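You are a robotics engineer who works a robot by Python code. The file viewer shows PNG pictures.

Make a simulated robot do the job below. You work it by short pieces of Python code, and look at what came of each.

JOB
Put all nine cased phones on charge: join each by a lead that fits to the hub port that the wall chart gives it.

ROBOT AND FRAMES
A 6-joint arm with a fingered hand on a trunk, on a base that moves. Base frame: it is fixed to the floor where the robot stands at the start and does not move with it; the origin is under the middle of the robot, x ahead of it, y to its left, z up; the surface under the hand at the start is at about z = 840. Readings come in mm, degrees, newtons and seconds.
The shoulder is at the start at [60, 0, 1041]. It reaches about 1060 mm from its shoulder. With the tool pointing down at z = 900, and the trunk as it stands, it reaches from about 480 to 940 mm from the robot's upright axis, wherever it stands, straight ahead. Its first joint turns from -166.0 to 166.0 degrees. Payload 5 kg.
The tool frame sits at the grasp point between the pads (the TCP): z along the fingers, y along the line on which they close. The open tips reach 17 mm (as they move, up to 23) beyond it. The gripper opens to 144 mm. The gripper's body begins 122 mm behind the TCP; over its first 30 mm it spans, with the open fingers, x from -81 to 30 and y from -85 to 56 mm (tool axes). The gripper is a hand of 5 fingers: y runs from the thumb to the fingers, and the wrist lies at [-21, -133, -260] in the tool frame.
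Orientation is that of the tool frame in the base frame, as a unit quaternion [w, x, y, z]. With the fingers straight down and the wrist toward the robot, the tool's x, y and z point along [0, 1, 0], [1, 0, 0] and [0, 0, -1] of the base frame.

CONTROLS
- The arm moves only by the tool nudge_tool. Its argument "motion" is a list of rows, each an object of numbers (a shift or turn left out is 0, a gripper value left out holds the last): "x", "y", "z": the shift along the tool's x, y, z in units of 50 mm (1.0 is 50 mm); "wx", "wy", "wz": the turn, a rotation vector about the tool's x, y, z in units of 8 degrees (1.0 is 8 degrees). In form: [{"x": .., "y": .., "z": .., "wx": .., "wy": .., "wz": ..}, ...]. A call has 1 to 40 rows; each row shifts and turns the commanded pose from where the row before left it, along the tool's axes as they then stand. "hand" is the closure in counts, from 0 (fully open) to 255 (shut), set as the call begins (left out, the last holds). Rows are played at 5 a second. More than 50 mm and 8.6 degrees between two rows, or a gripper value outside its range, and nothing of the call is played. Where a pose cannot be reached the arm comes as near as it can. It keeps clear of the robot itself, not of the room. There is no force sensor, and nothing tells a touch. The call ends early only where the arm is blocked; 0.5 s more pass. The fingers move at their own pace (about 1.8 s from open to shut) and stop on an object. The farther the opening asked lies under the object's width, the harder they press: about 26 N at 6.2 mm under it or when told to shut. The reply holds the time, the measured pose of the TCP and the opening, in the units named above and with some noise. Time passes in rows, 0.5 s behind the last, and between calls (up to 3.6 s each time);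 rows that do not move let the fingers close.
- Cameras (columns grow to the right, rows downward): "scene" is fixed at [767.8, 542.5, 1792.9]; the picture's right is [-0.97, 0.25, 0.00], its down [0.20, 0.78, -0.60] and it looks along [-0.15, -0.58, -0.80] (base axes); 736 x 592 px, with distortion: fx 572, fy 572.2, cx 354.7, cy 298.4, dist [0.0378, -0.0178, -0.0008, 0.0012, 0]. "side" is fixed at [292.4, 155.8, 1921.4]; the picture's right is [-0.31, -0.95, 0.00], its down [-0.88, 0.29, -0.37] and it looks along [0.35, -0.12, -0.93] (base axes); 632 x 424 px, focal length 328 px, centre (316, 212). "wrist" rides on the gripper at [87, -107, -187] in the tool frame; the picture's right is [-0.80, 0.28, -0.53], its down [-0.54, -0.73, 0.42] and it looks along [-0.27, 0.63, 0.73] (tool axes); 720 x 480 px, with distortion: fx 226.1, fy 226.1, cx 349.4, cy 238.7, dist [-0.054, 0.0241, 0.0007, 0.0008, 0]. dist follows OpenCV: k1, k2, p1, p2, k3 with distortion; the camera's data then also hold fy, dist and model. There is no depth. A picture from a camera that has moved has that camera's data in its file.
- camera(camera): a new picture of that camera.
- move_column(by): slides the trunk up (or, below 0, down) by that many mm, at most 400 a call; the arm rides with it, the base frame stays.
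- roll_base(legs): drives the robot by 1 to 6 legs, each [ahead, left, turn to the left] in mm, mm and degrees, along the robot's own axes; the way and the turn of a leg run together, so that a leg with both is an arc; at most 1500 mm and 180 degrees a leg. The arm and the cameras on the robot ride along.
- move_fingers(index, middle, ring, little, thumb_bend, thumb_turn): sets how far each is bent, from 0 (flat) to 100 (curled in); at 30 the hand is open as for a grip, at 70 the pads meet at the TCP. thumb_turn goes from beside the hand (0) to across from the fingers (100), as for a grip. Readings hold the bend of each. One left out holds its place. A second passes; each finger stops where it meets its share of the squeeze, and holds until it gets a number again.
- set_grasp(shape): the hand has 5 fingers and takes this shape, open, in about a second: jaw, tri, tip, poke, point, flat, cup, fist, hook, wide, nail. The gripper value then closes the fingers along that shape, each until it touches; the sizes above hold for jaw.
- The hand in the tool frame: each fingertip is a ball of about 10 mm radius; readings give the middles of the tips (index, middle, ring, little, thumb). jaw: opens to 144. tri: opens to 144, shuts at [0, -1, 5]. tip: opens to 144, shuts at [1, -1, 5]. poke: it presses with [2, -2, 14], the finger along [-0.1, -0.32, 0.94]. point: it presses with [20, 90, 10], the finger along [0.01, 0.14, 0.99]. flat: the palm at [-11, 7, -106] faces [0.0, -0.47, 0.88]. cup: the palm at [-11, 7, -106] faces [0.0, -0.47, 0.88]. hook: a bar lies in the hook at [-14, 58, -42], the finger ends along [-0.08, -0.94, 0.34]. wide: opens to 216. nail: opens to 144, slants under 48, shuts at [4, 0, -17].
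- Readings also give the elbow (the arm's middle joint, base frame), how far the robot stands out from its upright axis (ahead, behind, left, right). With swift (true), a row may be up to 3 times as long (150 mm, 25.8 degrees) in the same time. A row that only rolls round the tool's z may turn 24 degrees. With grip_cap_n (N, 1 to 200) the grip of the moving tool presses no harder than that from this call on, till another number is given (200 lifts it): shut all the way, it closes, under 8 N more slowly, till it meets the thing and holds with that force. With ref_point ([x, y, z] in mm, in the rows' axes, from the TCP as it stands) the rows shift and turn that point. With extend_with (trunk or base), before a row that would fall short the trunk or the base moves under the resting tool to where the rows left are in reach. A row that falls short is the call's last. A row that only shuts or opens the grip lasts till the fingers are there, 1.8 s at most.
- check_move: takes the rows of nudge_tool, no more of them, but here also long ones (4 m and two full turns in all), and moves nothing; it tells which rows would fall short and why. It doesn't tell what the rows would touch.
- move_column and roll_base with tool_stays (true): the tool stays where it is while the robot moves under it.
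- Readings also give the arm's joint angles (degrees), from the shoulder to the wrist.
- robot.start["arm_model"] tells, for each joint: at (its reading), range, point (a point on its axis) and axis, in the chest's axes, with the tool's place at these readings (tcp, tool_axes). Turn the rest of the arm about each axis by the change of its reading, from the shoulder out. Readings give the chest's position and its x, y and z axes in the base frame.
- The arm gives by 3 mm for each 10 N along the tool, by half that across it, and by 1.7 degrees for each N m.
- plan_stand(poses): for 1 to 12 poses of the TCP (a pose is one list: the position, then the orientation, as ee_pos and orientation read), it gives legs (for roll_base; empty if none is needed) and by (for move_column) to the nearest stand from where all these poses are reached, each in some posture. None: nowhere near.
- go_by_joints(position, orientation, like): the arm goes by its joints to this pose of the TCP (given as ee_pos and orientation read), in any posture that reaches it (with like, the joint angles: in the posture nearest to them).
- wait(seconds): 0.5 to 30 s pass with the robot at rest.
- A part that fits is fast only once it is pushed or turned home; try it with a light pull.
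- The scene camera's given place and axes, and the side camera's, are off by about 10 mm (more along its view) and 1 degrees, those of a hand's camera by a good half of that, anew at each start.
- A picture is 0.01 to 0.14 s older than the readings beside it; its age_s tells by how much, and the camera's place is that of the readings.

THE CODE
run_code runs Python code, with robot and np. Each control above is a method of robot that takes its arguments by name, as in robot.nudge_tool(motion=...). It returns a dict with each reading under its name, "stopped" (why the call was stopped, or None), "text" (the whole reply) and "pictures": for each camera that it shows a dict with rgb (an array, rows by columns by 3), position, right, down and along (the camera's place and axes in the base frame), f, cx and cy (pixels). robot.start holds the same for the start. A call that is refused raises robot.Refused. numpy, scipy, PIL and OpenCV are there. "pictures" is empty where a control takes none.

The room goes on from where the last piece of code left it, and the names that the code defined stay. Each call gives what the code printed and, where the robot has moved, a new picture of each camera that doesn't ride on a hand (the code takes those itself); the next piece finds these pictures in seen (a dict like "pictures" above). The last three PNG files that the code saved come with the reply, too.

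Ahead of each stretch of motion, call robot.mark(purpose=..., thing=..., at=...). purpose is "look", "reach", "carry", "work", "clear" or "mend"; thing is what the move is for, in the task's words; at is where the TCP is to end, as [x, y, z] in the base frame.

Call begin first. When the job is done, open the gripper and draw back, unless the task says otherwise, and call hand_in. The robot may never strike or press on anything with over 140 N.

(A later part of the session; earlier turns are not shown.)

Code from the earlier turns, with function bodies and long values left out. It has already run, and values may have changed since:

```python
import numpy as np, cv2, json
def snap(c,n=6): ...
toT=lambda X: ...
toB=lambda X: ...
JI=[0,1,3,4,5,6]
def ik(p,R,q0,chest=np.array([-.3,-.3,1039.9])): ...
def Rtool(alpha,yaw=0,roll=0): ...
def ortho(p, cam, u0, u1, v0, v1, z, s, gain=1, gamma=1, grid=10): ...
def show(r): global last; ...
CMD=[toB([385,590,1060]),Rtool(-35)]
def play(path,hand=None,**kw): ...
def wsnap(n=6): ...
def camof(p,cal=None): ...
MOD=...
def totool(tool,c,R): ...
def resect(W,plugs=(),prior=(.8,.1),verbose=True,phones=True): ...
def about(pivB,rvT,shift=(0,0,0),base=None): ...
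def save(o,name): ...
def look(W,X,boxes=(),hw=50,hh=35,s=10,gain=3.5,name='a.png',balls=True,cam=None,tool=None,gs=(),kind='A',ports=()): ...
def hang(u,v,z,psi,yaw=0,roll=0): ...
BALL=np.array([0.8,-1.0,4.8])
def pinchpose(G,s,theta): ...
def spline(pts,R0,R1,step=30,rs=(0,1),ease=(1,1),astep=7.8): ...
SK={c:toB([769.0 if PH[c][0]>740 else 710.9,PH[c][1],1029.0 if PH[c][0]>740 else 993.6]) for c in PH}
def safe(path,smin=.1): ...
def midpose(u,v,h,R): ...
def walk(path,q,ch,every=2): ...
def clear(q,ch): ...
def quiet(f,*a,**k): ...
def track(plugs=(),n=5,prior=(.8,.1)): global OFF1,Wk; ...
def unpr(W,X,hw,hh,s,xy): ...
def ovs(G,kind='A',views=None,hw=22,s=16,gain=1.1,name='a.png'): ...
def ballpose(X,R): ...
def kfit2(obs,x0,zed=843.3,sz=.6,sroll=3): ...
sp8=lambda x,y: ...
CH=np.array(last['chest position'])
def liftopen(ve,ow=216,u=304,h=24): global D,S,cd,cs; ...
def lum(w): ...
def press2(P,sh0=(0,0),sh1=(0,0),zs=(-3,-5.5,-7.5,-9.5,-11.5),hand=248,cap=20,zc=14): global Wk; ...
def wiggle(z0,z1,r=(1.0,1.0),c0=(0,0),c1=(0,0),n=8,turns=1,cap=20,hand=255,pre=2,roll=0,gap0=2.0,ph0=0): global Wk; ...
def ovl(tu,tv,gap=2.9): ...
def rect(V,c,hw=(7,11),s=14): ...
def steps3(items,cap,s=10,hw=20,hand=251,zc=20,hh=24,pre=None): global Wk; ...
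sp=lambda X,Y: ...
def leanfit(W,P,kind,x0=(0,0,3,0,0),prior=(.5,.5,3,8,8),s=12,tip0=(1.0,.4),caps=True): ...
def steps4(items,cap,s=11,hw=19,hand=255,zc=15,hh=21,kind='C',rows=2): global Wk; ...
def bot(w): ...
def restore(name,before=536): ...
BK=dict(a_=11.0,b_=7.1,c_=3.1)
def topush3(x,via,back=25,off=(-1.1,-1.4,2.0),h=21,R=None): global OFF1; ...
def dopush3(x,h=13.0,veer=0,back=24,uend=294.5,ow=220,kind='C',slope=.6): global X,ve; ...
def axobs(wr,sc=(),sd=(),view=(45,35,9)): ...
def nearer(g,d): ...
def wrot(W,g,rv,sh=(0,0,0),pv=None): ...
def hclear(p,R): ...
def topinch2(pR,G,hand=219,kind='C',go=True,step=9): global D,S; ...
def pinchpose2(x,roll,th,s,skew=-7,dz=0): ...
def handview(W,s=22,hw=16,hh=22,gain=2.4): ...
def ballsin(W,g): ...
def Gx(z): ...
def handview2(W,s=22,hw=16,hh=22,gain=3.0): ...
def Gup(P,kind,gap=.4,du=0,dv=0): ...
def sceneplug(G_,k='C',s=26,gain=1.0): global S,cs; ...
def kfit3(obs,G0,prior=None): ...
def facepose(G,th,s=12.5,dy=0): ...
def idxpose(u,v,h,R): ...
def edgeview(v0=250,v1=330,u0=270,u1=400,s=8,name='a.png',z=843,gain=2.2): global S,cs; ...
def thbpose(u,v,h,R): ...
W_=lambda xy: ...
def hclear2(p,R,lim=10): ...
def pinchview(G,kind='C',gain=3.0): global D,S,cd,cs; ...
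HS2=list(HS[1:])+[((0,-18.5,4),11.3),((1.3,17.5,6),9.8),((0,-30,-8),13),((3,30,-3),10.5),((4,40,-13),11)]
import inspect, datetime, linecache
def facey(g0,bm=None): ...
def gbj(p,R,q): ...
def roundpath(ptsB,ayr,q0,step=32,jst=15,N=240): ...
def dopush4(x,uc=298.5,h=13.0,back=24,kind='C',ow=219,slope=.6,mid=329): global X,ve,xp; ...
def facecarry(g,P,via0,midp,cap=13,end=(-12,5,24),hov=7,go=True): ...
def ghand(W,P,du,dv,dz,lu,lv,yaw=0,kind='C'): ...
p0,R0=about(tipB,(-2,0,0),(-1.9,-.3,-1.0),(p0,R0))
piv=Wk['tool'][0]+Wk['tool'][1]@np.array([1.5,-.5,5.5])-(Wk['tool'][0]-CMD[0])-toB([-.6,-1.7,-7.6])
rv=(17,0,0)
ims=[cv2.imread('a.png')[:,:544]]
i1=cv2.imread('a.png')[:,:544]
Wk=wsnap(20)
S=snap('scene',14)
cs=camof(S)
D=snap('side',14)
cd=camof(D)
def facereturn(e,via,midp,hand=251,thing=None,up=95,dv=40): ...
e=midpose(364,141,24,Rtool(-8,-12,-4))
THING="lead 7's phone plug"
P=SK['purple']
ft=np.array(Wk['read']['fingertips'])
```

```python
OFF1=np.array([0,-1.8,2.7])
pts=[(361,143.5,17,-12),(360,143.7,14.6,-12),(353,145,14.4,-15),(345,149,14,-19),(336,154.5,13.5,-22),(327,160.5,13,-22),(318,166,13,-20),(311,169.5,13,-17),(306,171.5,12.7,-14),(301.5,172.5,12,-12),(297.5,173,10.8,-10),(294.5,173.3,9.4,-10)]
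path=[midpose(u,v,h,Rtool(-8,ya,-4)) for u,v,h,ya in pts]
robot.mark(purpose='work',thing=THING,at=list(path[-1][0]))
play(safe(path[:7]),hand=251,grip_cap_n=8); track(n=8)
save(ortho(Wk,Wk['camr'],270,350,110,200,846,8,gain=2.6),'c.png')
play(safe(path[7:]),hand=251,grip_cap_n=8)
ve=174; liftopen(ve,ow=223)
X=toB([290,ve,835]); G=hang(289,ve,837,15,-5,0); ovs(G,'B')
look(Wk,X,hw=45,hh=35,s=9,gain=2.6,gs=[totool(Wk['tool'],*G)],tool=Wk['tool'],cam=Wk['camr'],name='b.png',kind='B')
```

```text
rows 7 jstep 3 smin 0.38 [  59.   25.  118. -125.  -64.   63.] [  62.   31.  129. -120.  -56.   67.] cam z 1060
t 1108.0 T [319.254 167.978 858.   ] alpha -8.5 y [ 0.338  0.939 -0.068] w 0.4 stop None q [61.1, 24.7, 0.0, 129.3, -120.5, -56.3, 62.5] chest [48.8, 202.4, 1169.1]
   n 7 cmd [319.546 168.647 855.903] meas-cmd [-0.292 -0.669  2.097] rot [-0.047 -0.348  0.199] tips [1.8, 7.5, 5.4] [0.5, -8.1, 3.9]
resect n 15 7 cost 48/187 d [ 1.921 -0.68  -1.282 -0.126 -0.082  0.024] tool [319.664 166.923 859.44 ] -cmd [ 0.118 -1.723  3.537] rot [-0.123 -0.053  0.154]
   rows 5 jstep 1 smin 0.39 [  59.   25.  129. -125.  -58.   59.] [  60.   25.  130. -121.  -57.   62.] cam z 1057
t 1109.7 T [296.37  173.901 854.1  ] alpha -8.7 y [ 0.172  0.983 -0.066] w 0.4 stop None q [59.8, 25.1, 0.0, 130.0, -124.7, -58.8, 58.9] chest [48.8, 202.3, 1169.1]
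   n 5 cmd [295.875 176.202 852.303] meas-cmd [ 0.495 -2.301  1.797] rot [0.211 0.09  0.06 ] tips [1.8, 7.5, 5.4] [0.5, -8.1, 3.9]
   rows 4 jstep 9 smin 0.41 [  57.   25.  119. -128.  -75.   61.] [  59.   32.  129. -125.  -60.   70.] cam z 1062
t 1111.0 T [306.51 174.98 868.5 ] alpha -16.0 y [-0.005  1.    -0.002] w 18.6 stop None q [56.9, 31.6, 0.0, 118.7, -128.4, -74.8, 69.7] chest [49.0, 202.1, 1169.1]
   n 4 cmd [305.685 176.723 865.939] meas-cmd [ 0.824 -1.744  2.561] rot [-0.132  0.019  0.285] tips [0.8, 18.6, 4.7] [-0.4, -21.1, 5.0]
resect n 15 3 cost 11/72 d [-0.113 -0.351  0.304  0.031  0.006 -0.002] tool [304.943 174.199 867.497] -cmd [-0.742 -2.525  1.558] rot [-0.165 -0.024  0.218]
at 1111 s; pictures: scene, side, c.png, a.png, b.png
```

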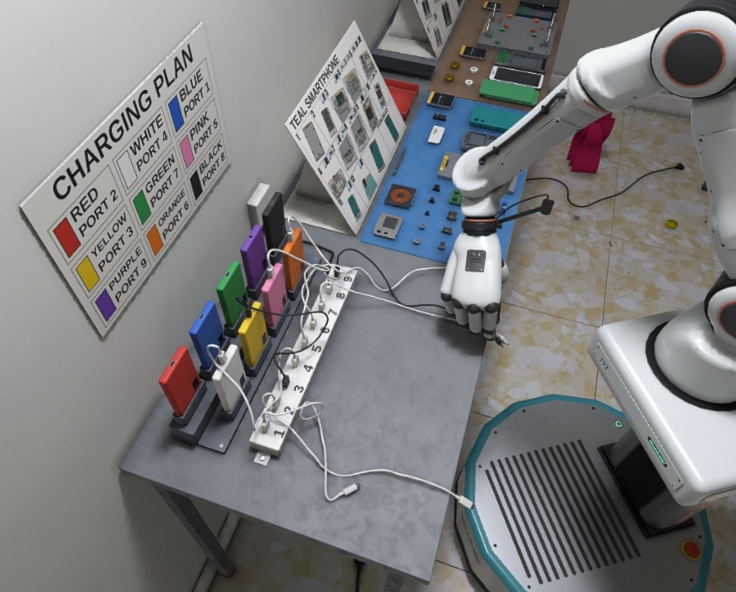

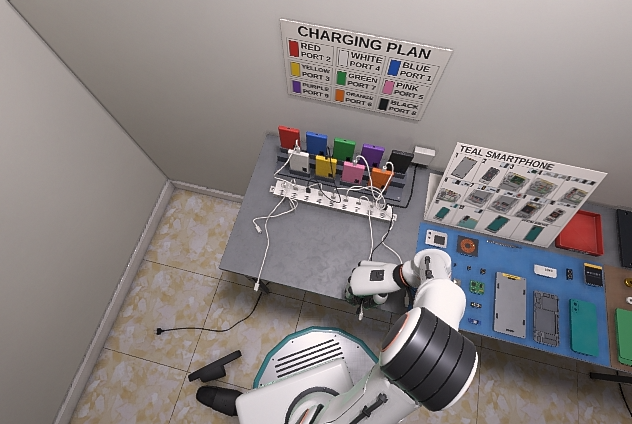

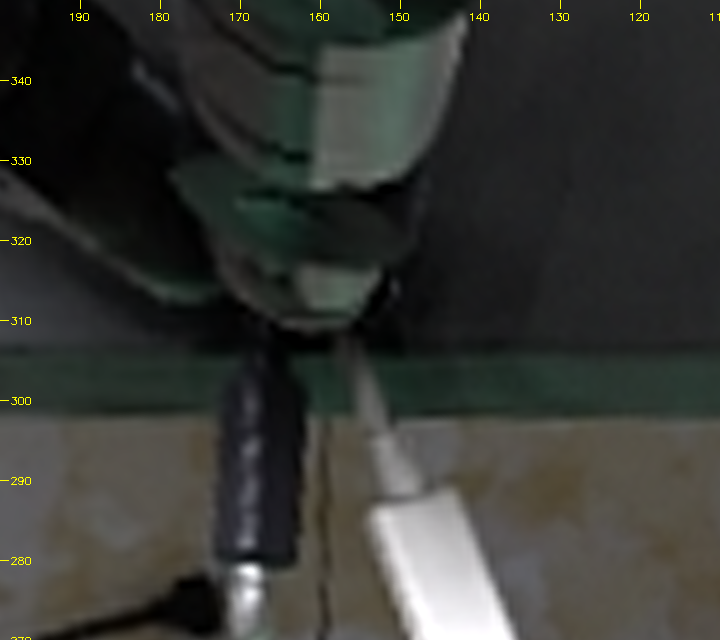

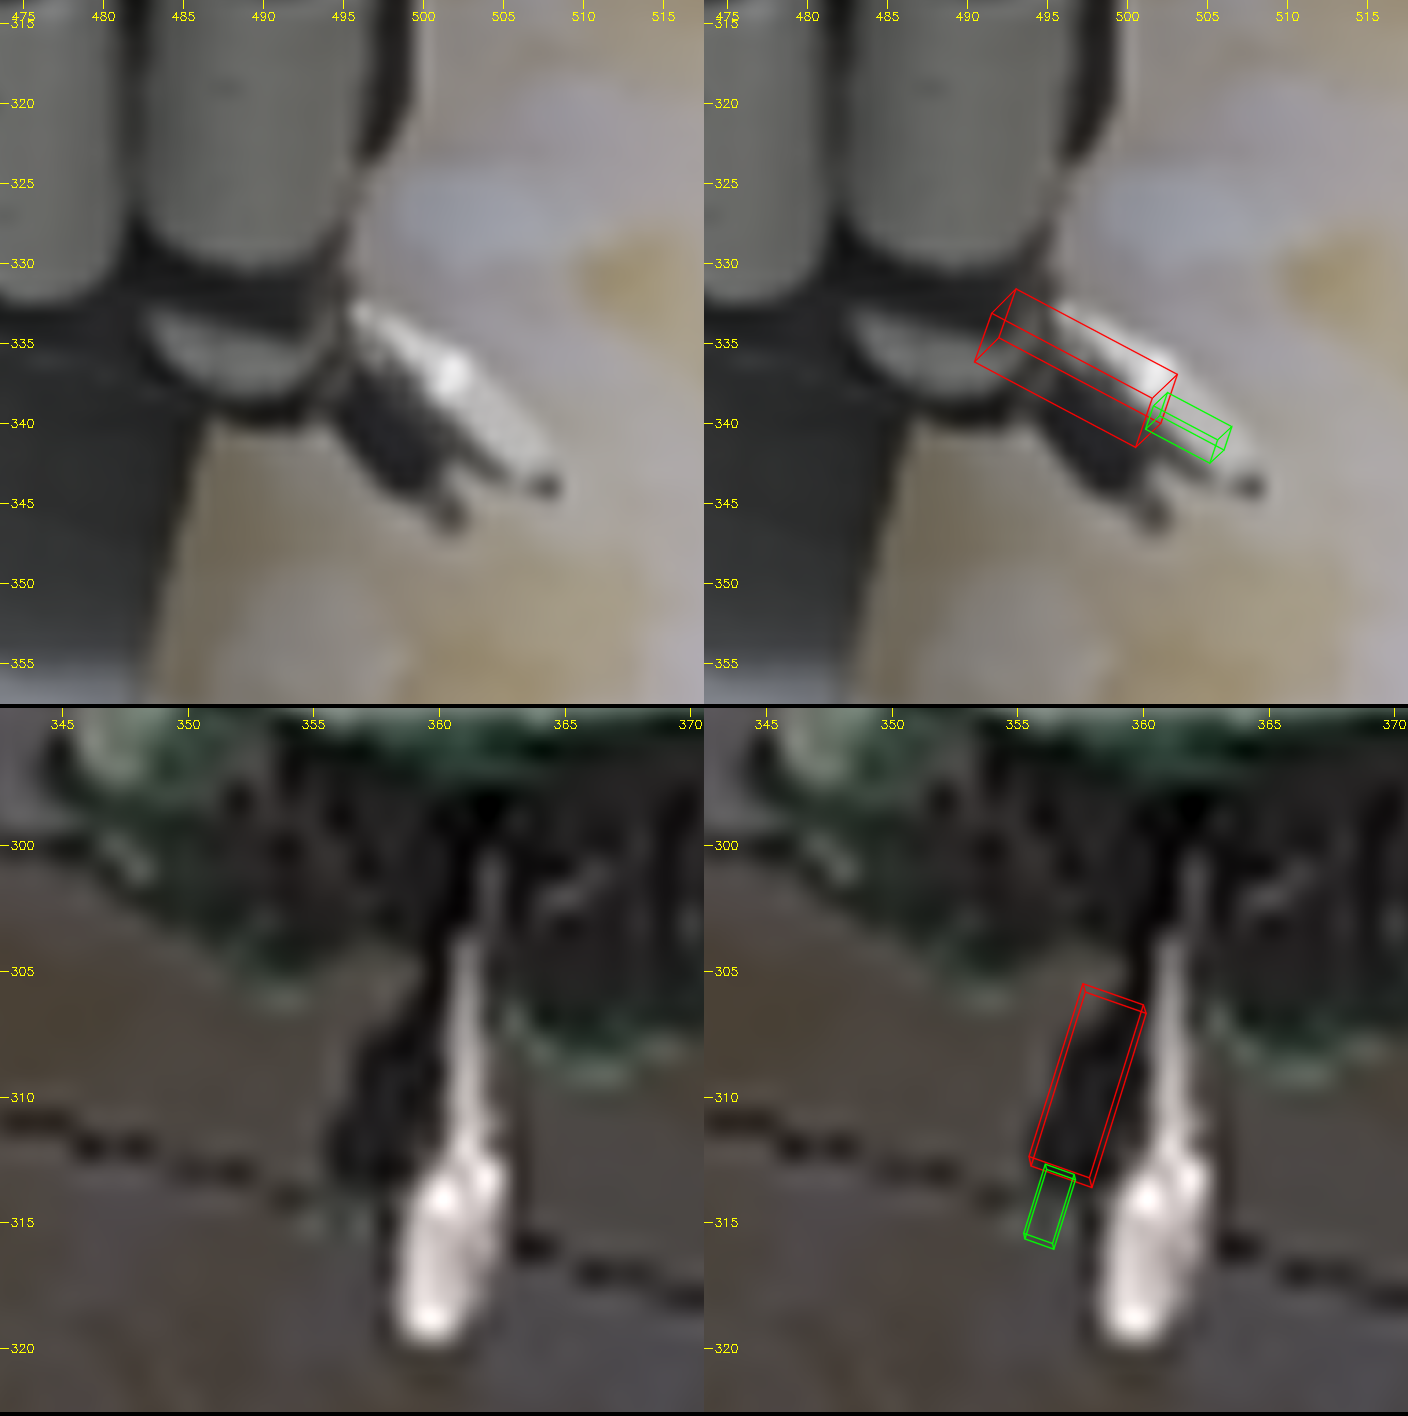

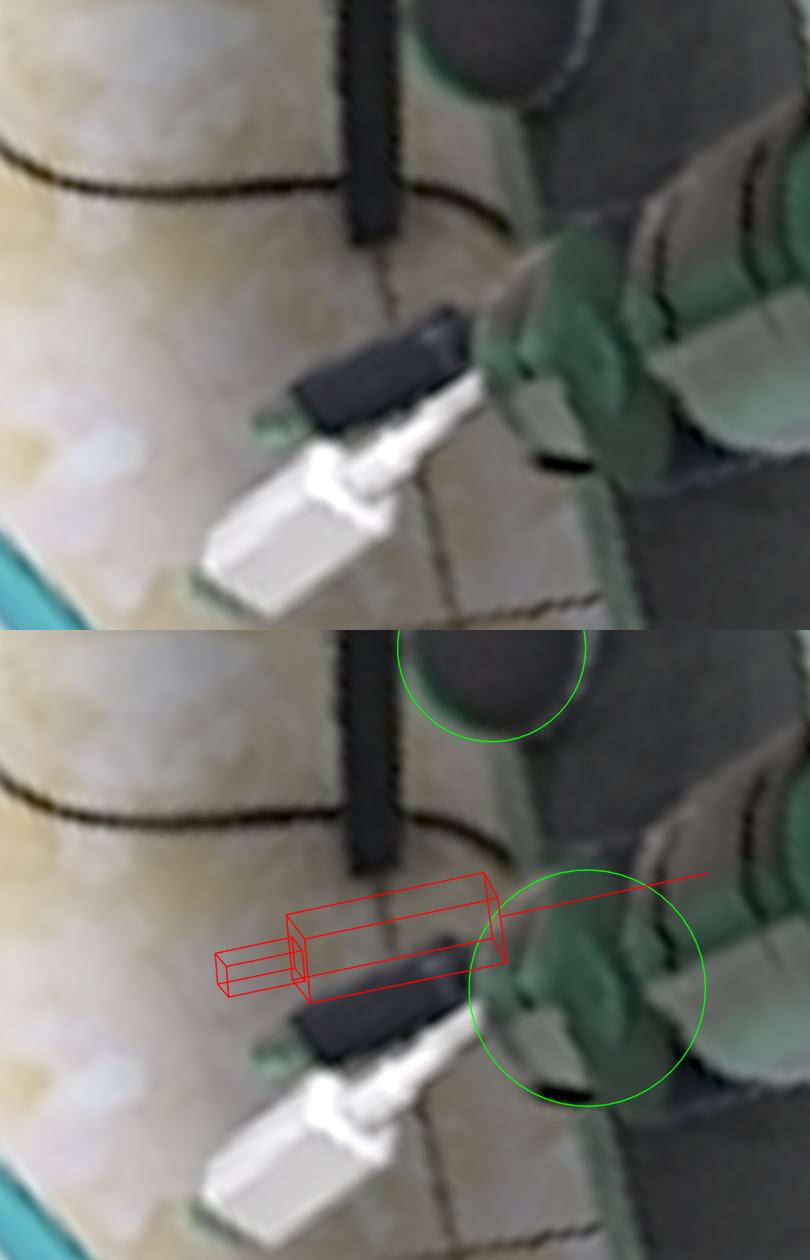

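```python
vw=(45,35,9); wr=lambda xy:np.ravel(unpr(Wk,X,*vw,xy))
obs=[(Wk['camr'],wr((256,432)),(-20.3,0,0)),(Wk['camr'],wr((302,411)),(-11.3,0,0)),(Wk['camr'],wr((452,336)),(11.3,0,0)),(cs,np.array([502.3,346.4]),(-20.3,0,0)),(cs,np.array([499.3,342.8]),(-11.3,0,0)),(cd,np.array([357,313.]),(-11.3,0,0)),(cd,np.array([358.7,307.7]),(11.3,0,0))]
x=kfit2(obs,[289,173,828,40,-5,0],sz=20); G=hang(*x)
a_,b_,c_=11.6,5.6,3.05
obs=[(Wk['camr'],wr(xy),m) for xy,m in [((318,443),(a_,b_,-c_)),((318,490),(a_,b_,c_)),((385,530),(a_,-b_,c_)),((203,535),(-a_,b_,-c_)),((207,570),(-a_,b_,c_)),((272,615),(-a_,-b_,c_)),((408,447),(19,0,0))]]
obs+=[(cs,np.array([501.3,337.3]),(a_,0,0)),(cs,np.array([506.3,342.7]),(-a_,0,0)),(cd,np.array([361,313.]),(a_,0,0)),(cd,np.array([359.6,319.]),(-a_,0,0))]
x8=kfit2(obs,[273,160,824,35,0,50],sz=20,sroll=1e3); G8=hang(*x8)
ovs(G,'B',hw=14,s=14); i1=cv2.imread('a.png'); ovs(G8,'C',hw=14,s=14); i2=cv2.imread('a.png'); h_=min(len(i1),len(i2)); cv2.imwrite('a.png',np.hstack([i1[:h_],i2[:h_]]))
i1=look(Wk,X,hw=45,hh=35,s=9,gain=2.6,gs=[totool(Wk['tool'],*G)],tool=Wk['tool'],cam=Wk['camr'],name=None,kind='B',balls=False)
i2=look(Wk,X,hw=45,hh=35,s=9,gain=2.2,gs=[totool(Wk['tool'],*G8)],tool=Wk['tool'],cam=Wk['camr'],name=None,kind='C',balls=False); save(np.hstack([i1[630:],i2[630:]]),'b.png')
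save(np.hstack([ortho(S,cs,260,700,60,240,844,2.6,gain=1.1,grid=20),ortho(D,cd,260,700,60,240,844,2.6,gain=1.1,grid=20),ortho(Wk,Wk['camr'],260,700,60,240,844,2.6,gain=2.4,grid=20)]),'c.png')
```

```text
kfit [286.7 172.5 823.8  42.7  -4.3   0. ] res [-0.   0.1  0.8  0.1 -0.1  0.1  0.2 -0.4  0.6  0.5 -0.4  0.5 -0.2  0.2] [0.  0.1]
kfit [274.2 159.7 812.2  48.5   6.6  63.1] res [ 0.2  0.1  0.1 -0.6  0.9  0.2 -0.1 -0.2 -1.2 -0.2  0.  -0.1 -1.2  0.1 -1.5 -0.7 -0.7 -0.1 -0.2  0.2  0.1 -0.4] [0.1 0.4]
at 1111 s; pictures: a.png, b.png, c.png
```

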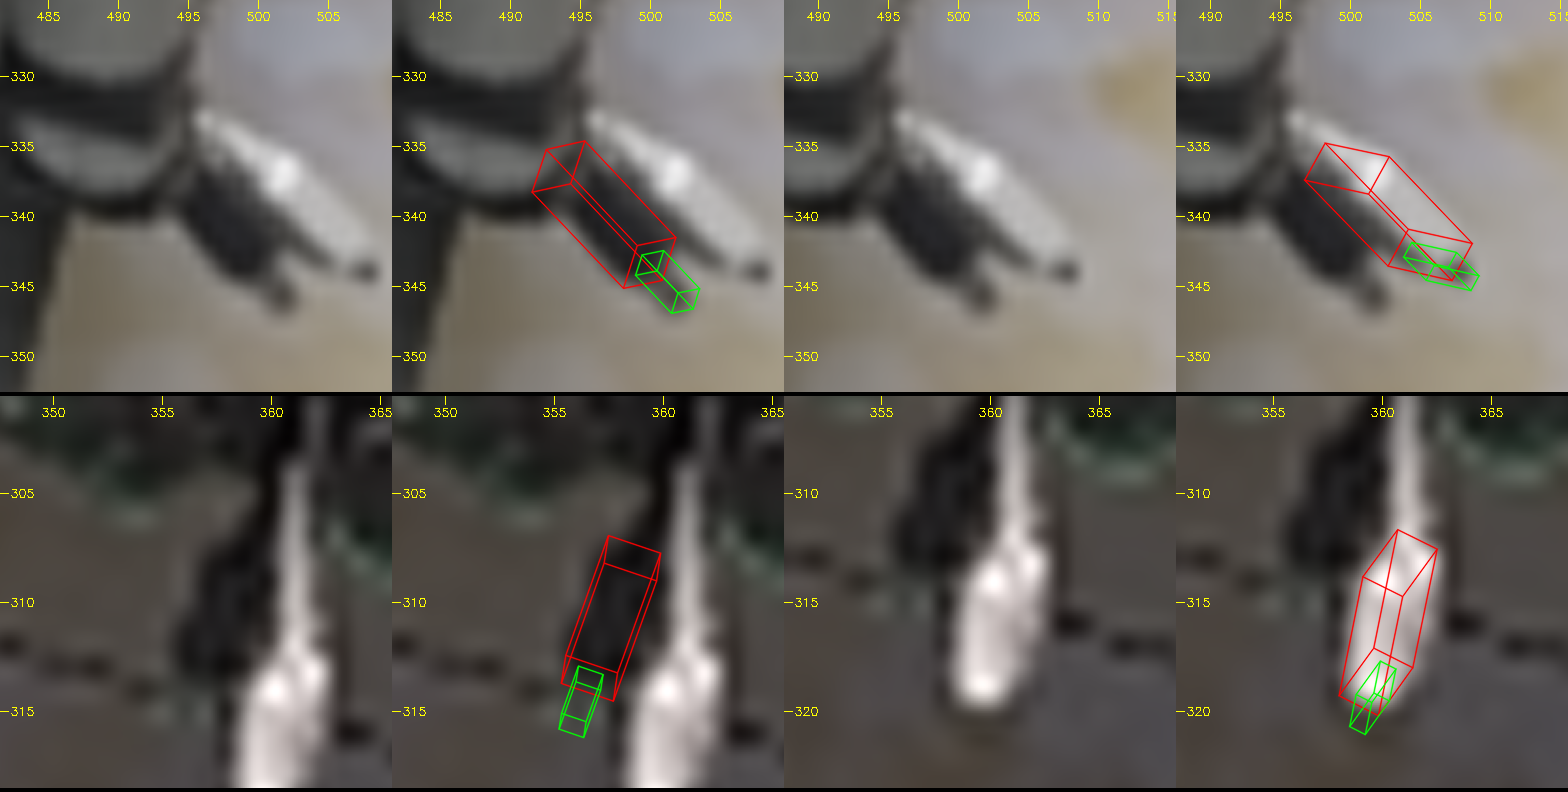

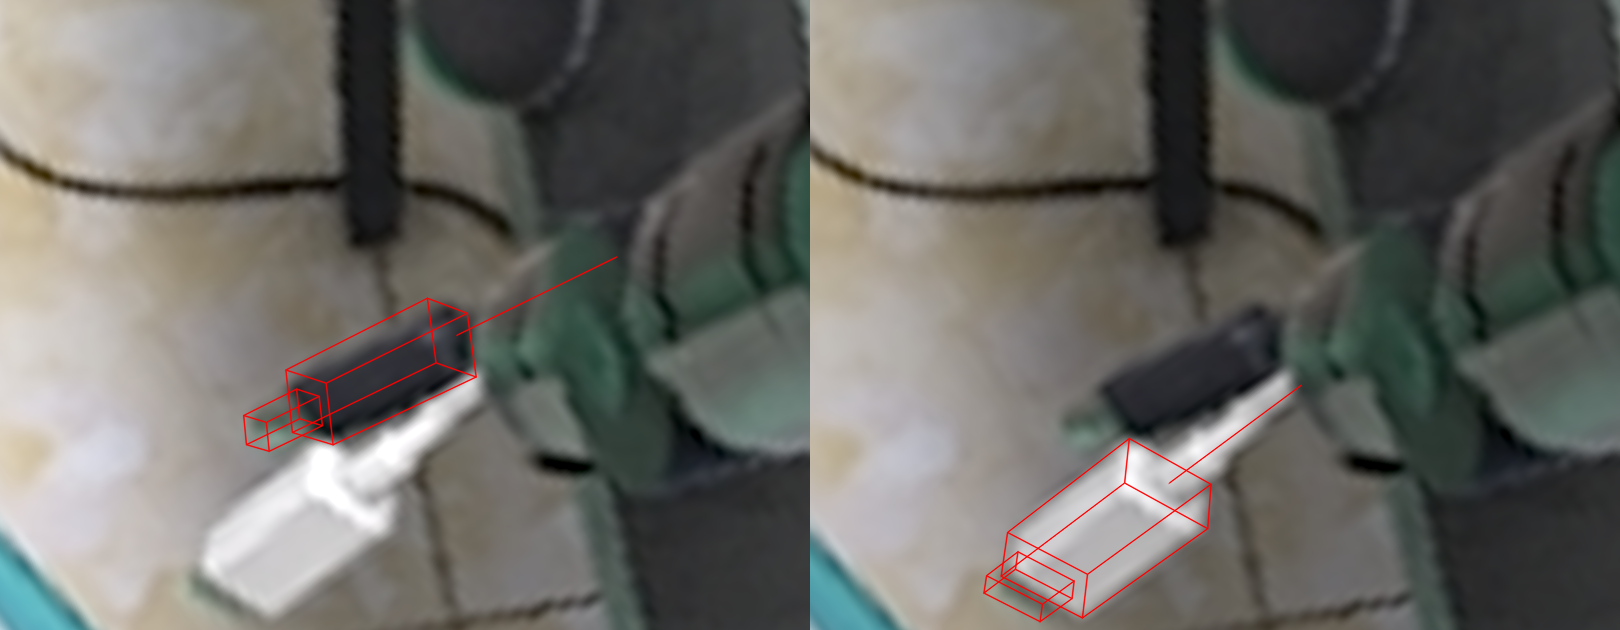

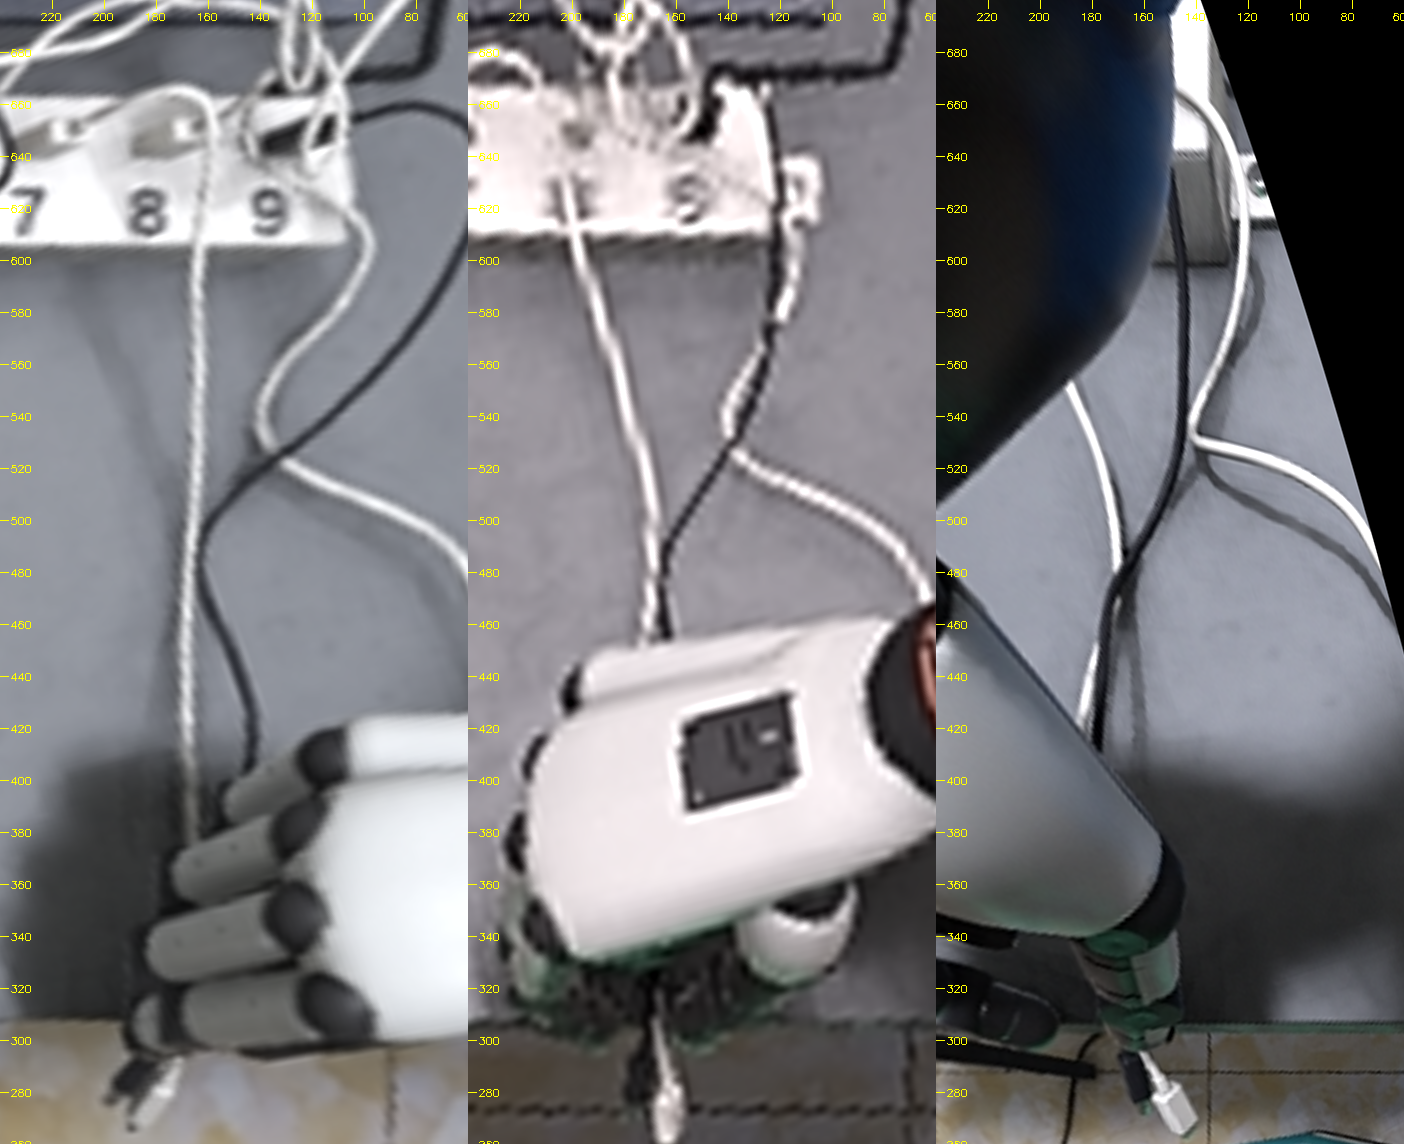

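```python
OFF1=np.array([-.6,-2.2,2.0]); R=Rtool(2,-4,0); TH=np.array([0,-31,4.])
tp=lambda p:toB(p)-R@TH-toB(OFF1)
pre=spline([CMD[0],tp((268,180,848)),tp((259,177,828)),tp((261.5,174.5,815.5))],CMD[1],R,step=16,rs=(0,.7),ease=(1,.5))
sw=[(tp(p),R) for p in [(263,170,813.5),(266,163,812),(270,154,812.5),(277,144,817),(286,137,824),(294,132,831)]]
print([min(hclear2(*q).values(),default=99) for q in pre+sw]); walk(pre+sw,last['joint angles'],CH,0); safe(pre+sw)
robot.mark(purpose='mend',thing="lead 8's phone plug",at=list(sw[-1][0]))
play(pre+sw,hand=185)
track(n=8); print(Wk['read']['fingertips'][4]); S=snap('scene',8); cs=camof(S)
X=toB([285,160,825]); i1=look(Wk,X,hw=50,hh=45,s=7,gain=2.4,gs=[totool(Wk['tool'],*G)],tool=Wk['tool'],cam=Wk['camr'],name=None,kind='B',balls=False)[:630]
e=pinchpose(G,13.8,50); a=(e[0]-e[1][:,2]*17,e[1])
robot.mark(purpose='reach',thing=THING,at=list(e[0]))
play(safe(spline([CMD[0],CMD[0]+toB([-3,3,8]),a[0]],CMD[1],a[1],step=10)+[a]),hand=223)
track(n=10); S=snap('scene',10); cs=camof(S); D=snap('side',10); cd=camof(D)
i2=look(Wk,X,hw=45,hh=35,s=9,gain=2.4,gs=[totool(Wk['tool'],*G)],tool=Wk['tool'],cam=Wk['camr'],name='b.png',kind='B'); save(i1,'c.png'); ovs(G,'B')
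```

```text
[99, 99, 99, 99, 99, 99, 99, 99, 99, 99, 99, 99, 2.5]
  min {'slab': -1, 'leg': 341, 'slip': 816, 'hub': 208, 'ph': 278, 'wall': 409, 'ph2': 322, 'cords': 227, 'base': 500, 'floor': 824}
   rows 13 jstep 10 smin 0.34 [  57.   22.  122. -127.  -72.   28.] [  65.   30.  142. -112.  -51.   66.] cam z 998
t 1114.2 T [295.789 164.118 834.1  ] alpha 1.6 y [0.069 0.998 0.003] w 38.6 stop None q [64.9, 27.1, 0.0, 132.4, -118.9, -57.6, 37.2] chest [48.7, 202.3, 1169.1]
   n 13 cmd [296.623 165.134 832.998] meas-cmd [-0.834 -1.016  1.102] rot [0.206 0.356 0.058] tips [0.1, 28.6, 6.1] [-0.6, -30.6, 4.8]
resect n 17 2 cost 9/65 d [ 0.005  0.106 -0.45   0.068 -0.034  0.07 ] tool [295.603 162.835 835.222] -cmd [-1.021 -2.299  2.225] rot [0.185 0.424 0.197]
[-0.6, -30.6, 4.8]
   rows 3 jstep 2 smin 0.38 [  64.   24.  134. -118.  -57.   36.] [  65.   25.  136. -117.  -56.   37.] cam z 1025
t 1115.2 T [288.996 172.229 846.5  ] alpha 2.5 y [0.075 0.997 0.004] w 17.3 stop None q [64.5, 23.7, 0.0, 135.5, -117.7, -57.2, 36.5] chest [48.7, 202.3, 1169.1]
   n 3 cmd [288.875 175.744 844.574] meas-cmd [ 0.121 -3.515  1.926] rot [ 0.239  0.181 -0.01 ] tips [1.1, 17.7, 6.5] [0.0, -19.6, 3.9]
resect n 14 1 cost 6/47 d [ 0.117  0.417 -0.331 -0.085  0.02   0.046] tool [288.491 173.292 846.67 ] -cmd [-0.385 -2.452  2.096] rot [ 0.139  0.141 -0.037]
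at 1115 s; pictures: scene, side, b.png, c.png, a.png
```

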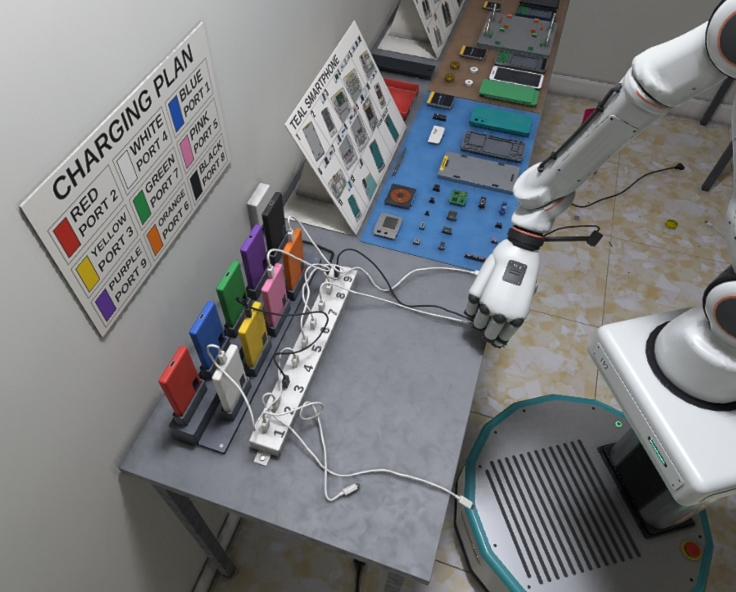

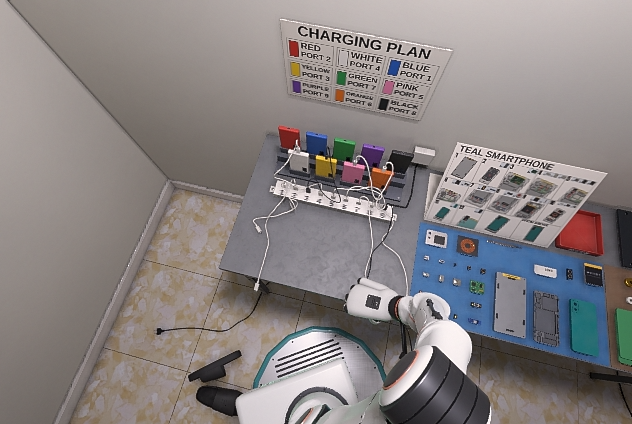

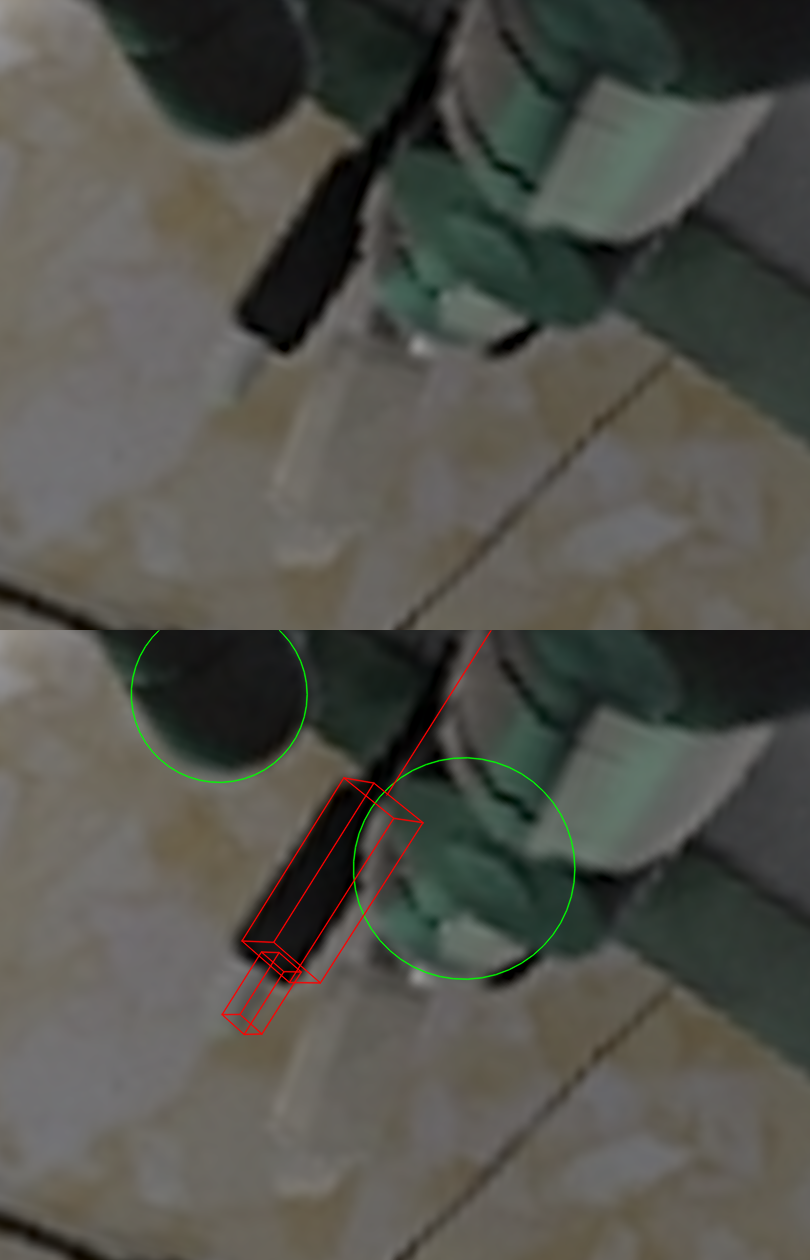

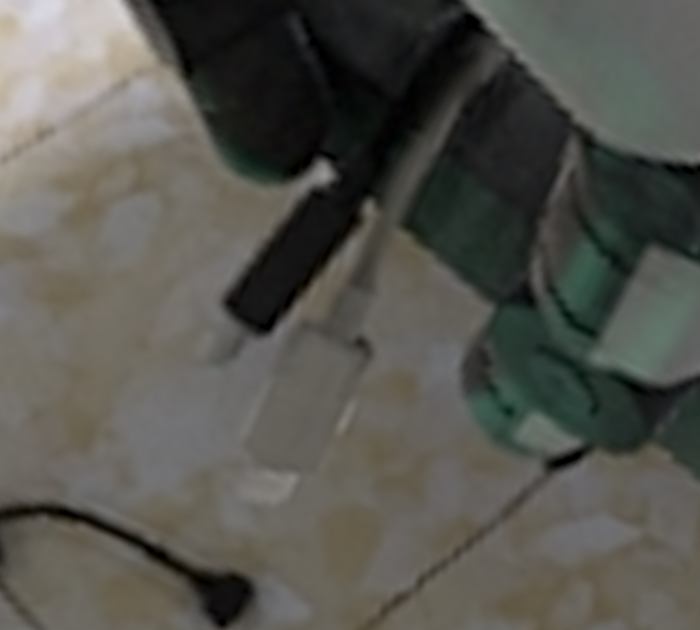

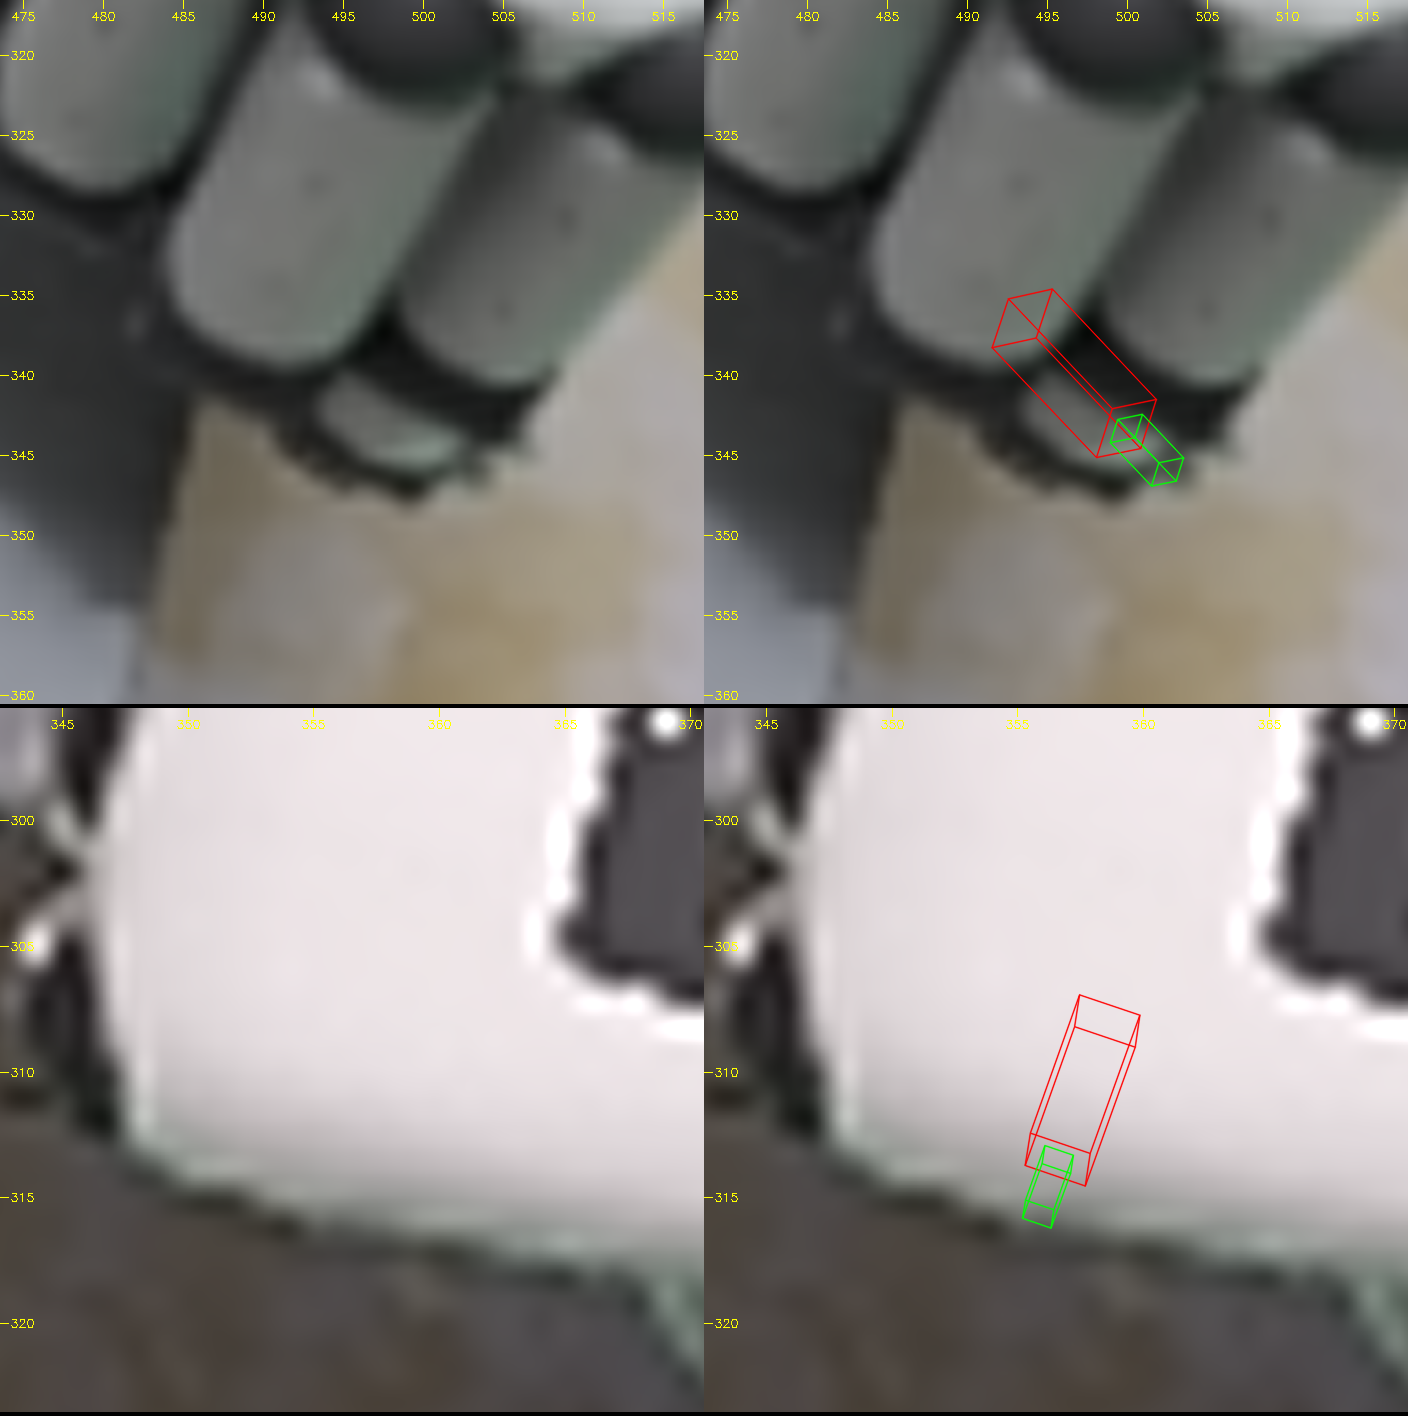

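```python
i1=look(Wk,X,hw=45,hh=35,s=9,gain=3,gs=[totool(Wk['tool'],*G8)],tool=Wk['tool'],cam=Wk['camr'],name=None,kind='C',balls=False); save(i1[630:],'c.png')
def capd(p,R,G_,a0=-20.3,a1=25):
    p=p+toB(OFF1); out=[]
    for h,r_ in HS2[15:]:
        c=G_[1].T@(p+R@np.array(h,float)-G_[0]); t=np.clip(c[0],a0,a1); out.append(np.linalg.norm(c-[t,0,0])-r_-(1.9 if t<-11.3 or t>11.3 else 4))
    return round(min(out),1)
for ro in (58,50,40):
  for th in (50,58):
    e=pinchpose2(x8,ro,th,10.5,skew=0); q,er,s_=ik(*e,last['joint angles'],CH); print(ro,th,hclear2(*e,6),capd(*e,G),q[JI].round(),round(s_,2))
```

```text
58 50 {8: -8.1, 9: -24.0, 10: -6.3, 14: -3.6, 18: 1.2} 5.0 [  65.   62.   95. -118. -120.   28.] 0.33
58 58 {8: -5.2, 9: -24.0, 10: -11.8, 14: -20.4, 18: 2.6} 4.9 [  69.   63.   95. -115. -121.   23.] 0.33
50 50 {8: -4.4, 9: -24.0, 10: 2.2, 18: 2.5} 3.1 [  67.   57.  100. -121. -110.   27.] 0.36
50 58 {8: -1.2, 9: -21.5, 10: -2.6, 18: 3.9} 2.9 [  70.   58.  101. -118. -111.   20.] 0.36
40 50 {8: 0.6, 9: -16.6, 18: 5.2} 0.6 [  68.   52.  107. -123.  -99.   25.] 0.39
40 58 {8: 4.0, 9: -11.6} 0.5 [  72.   52.  109. -120.  -99.   17.] 0.39
at 1115 s; pictures: c.png
```

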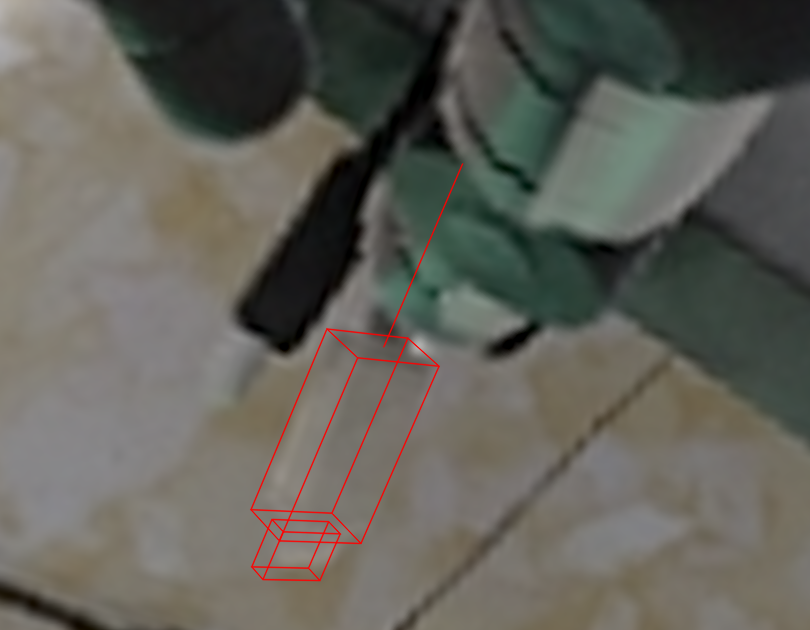

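```python
cands=[]
for ro in (55,50,45):
  for th in (70,78,86,94):
    e=pinchpose2(x8,ro,th,12,skew=0); q,er,s_=ik(*e,last['joint angles'],CH); hc=min(hclear2(*e,20).values(),default=20); o=clear(q,CH); print(ro,th,hc,capd(*e,G),q[JI].round(),round(s_,2),int(o['slab']),int(o['base']))
    if hc>3 and capd(*e,G)>.5 and s_>.15 and q[3]<144: cands.append((ro,th,e))
ro,th,e=cands[0]; print('take',ro,th)
b0=CMD[0]+CMD[1]@BALL+toB(OFF1); b=e[0]+e[1]@BALL+toB(OFF1); R=e[1]
pth=spline([b0,toB([268,152,842]),b-R[:,2]*24,b-R[:,2]*9,b],CMD[1],R,step=10,rs=(0,.65))
path=[ballpose(p_,R_) for p_,R_ in pth]
print([(min(hclear2(*q).values(),default=99),capd(*q,G)) for q in path]); walk(path,last['joint angles'],CH,0); safe(path)
assert min(min(hclear2(*q).values(),default=99) for q in path)>0
robot.mark(purpose='mend',thing="lead 8's phone plug",at=list(e[0]))
play(path+[path[-1]],hand=217)
pinchview(G8,gain=2.4)
```

```text
55 70 -17.2 4.0 [  75.   64.   98. -111. -120.   14.] 0.34 -17 498
55 78 -12.5 4.0 [  78.   66.   98. -108. -122.    9.] 0.33 -13 478
55 86 -4.3 3.9 [  81.   69.   97. -104. -126.    5.] 0.32 -33 451
55 94 2.0 3.9 [  84.   73.   96.  -99. -130.    2.] 0.31 -30 425
50 70 -12.2 2.8 [  76.   60.  102. -113. -113.   11.] 0.36 -12 500
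50 78 -5.4 2.8 [  79.   63.  102. -110. -115.    6.] 0.36 -5 489
50 86 1.0 2.7 [  83.   66.  102. -106. -118.    1.] 0.35 -11 462
50 94 7.0 2.7 [  85.   69.  101. -102. -122.   -3.] 0.34 -8 435
45 70 -7.1 1.6 [  77.   57.  106. -114. -107.    8.] 0.38 -7 500
45 78 -0.2 1.6 [  81.   60.  107. -111. -109.    2.] 0.38 0 500
45 86 6.3 1.5 [  84.   63.  106. -108. -111.   -3.] 0.37 5 473
45 94 10.9 1.5 [  87.   66.  105. -104. -115.   -8.] 0.37 11 446
take 50 94
[(99, np.float64(10.0)), (99, np.float64(8.4)), (99, np.float64(9.3)), (99, np.float64(10.9)), (99, np.float64(13.1)), (99, np.float64(15.7)), (99, np.float64(18.5)), (99, np.float64(20.8)), (99, np.float64(22.6)), (99, np.float64(23.8)), (99, np.float64(26.7)), (99, np.float64(26.9)), (99, np.float64(25.9)), (99, np.float64(22.3)), (99, np.float64(18.0)), (99, np.float64(14.3)), (99, np.float64(11.1)), (99, np.float64(8.4)), (8.8, np.float64(6.0)), (7.8, np.float64(4.1)), (7.0, np.float64(2.7))]
  min {'slab': -8, 'leg': 376, 'slip': 836, 'hub': 239, 'ph': 334, 'wall': 489, 'ph2': 389, 'cords': 260, 'base': 435, 'floor': 732}
   rows 21 jstep 7 smin 0.33 [  66.   24.  100. -116. -125.   -3.] [  88.   70.  136. -102.  -58.   33.] cam z 761
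t 1119.8 T [271.237 155.863 816.1  ] alpha 49.4 y [-0.644  0.571  0.509] w 20.7 stop None q [85.4, 69.2, 0.0, 100.7, -102.2, -122.4, -2.9] chest [49.0, 201.4, 1169.3]
   n 22 cmd [272.365 158.844 813.041] meas-cmd [-1.128 -2.981  3.059] rot [0.089 0.04  0.118] tips [0.6, 20.3, 4.6] [-0.2, -21.7, 4.3]
resect n 15 0 cost 11/36 d [-0.408 -0.029  0.785  0.06  -0.064  0.083] tool [272.038 155.961 815.385] -cmd [-0.327 -2.883  2.344] rot [-0.011  0.011  0.193]
balls in plug [array([ 0.3, 20.8, -4.1]), array([  1.2, -20.1,   5.6]), array([ 0.2, -0. ,  0.5])]
at 1120 s; pictures: scene, side, b.png, a.png
```

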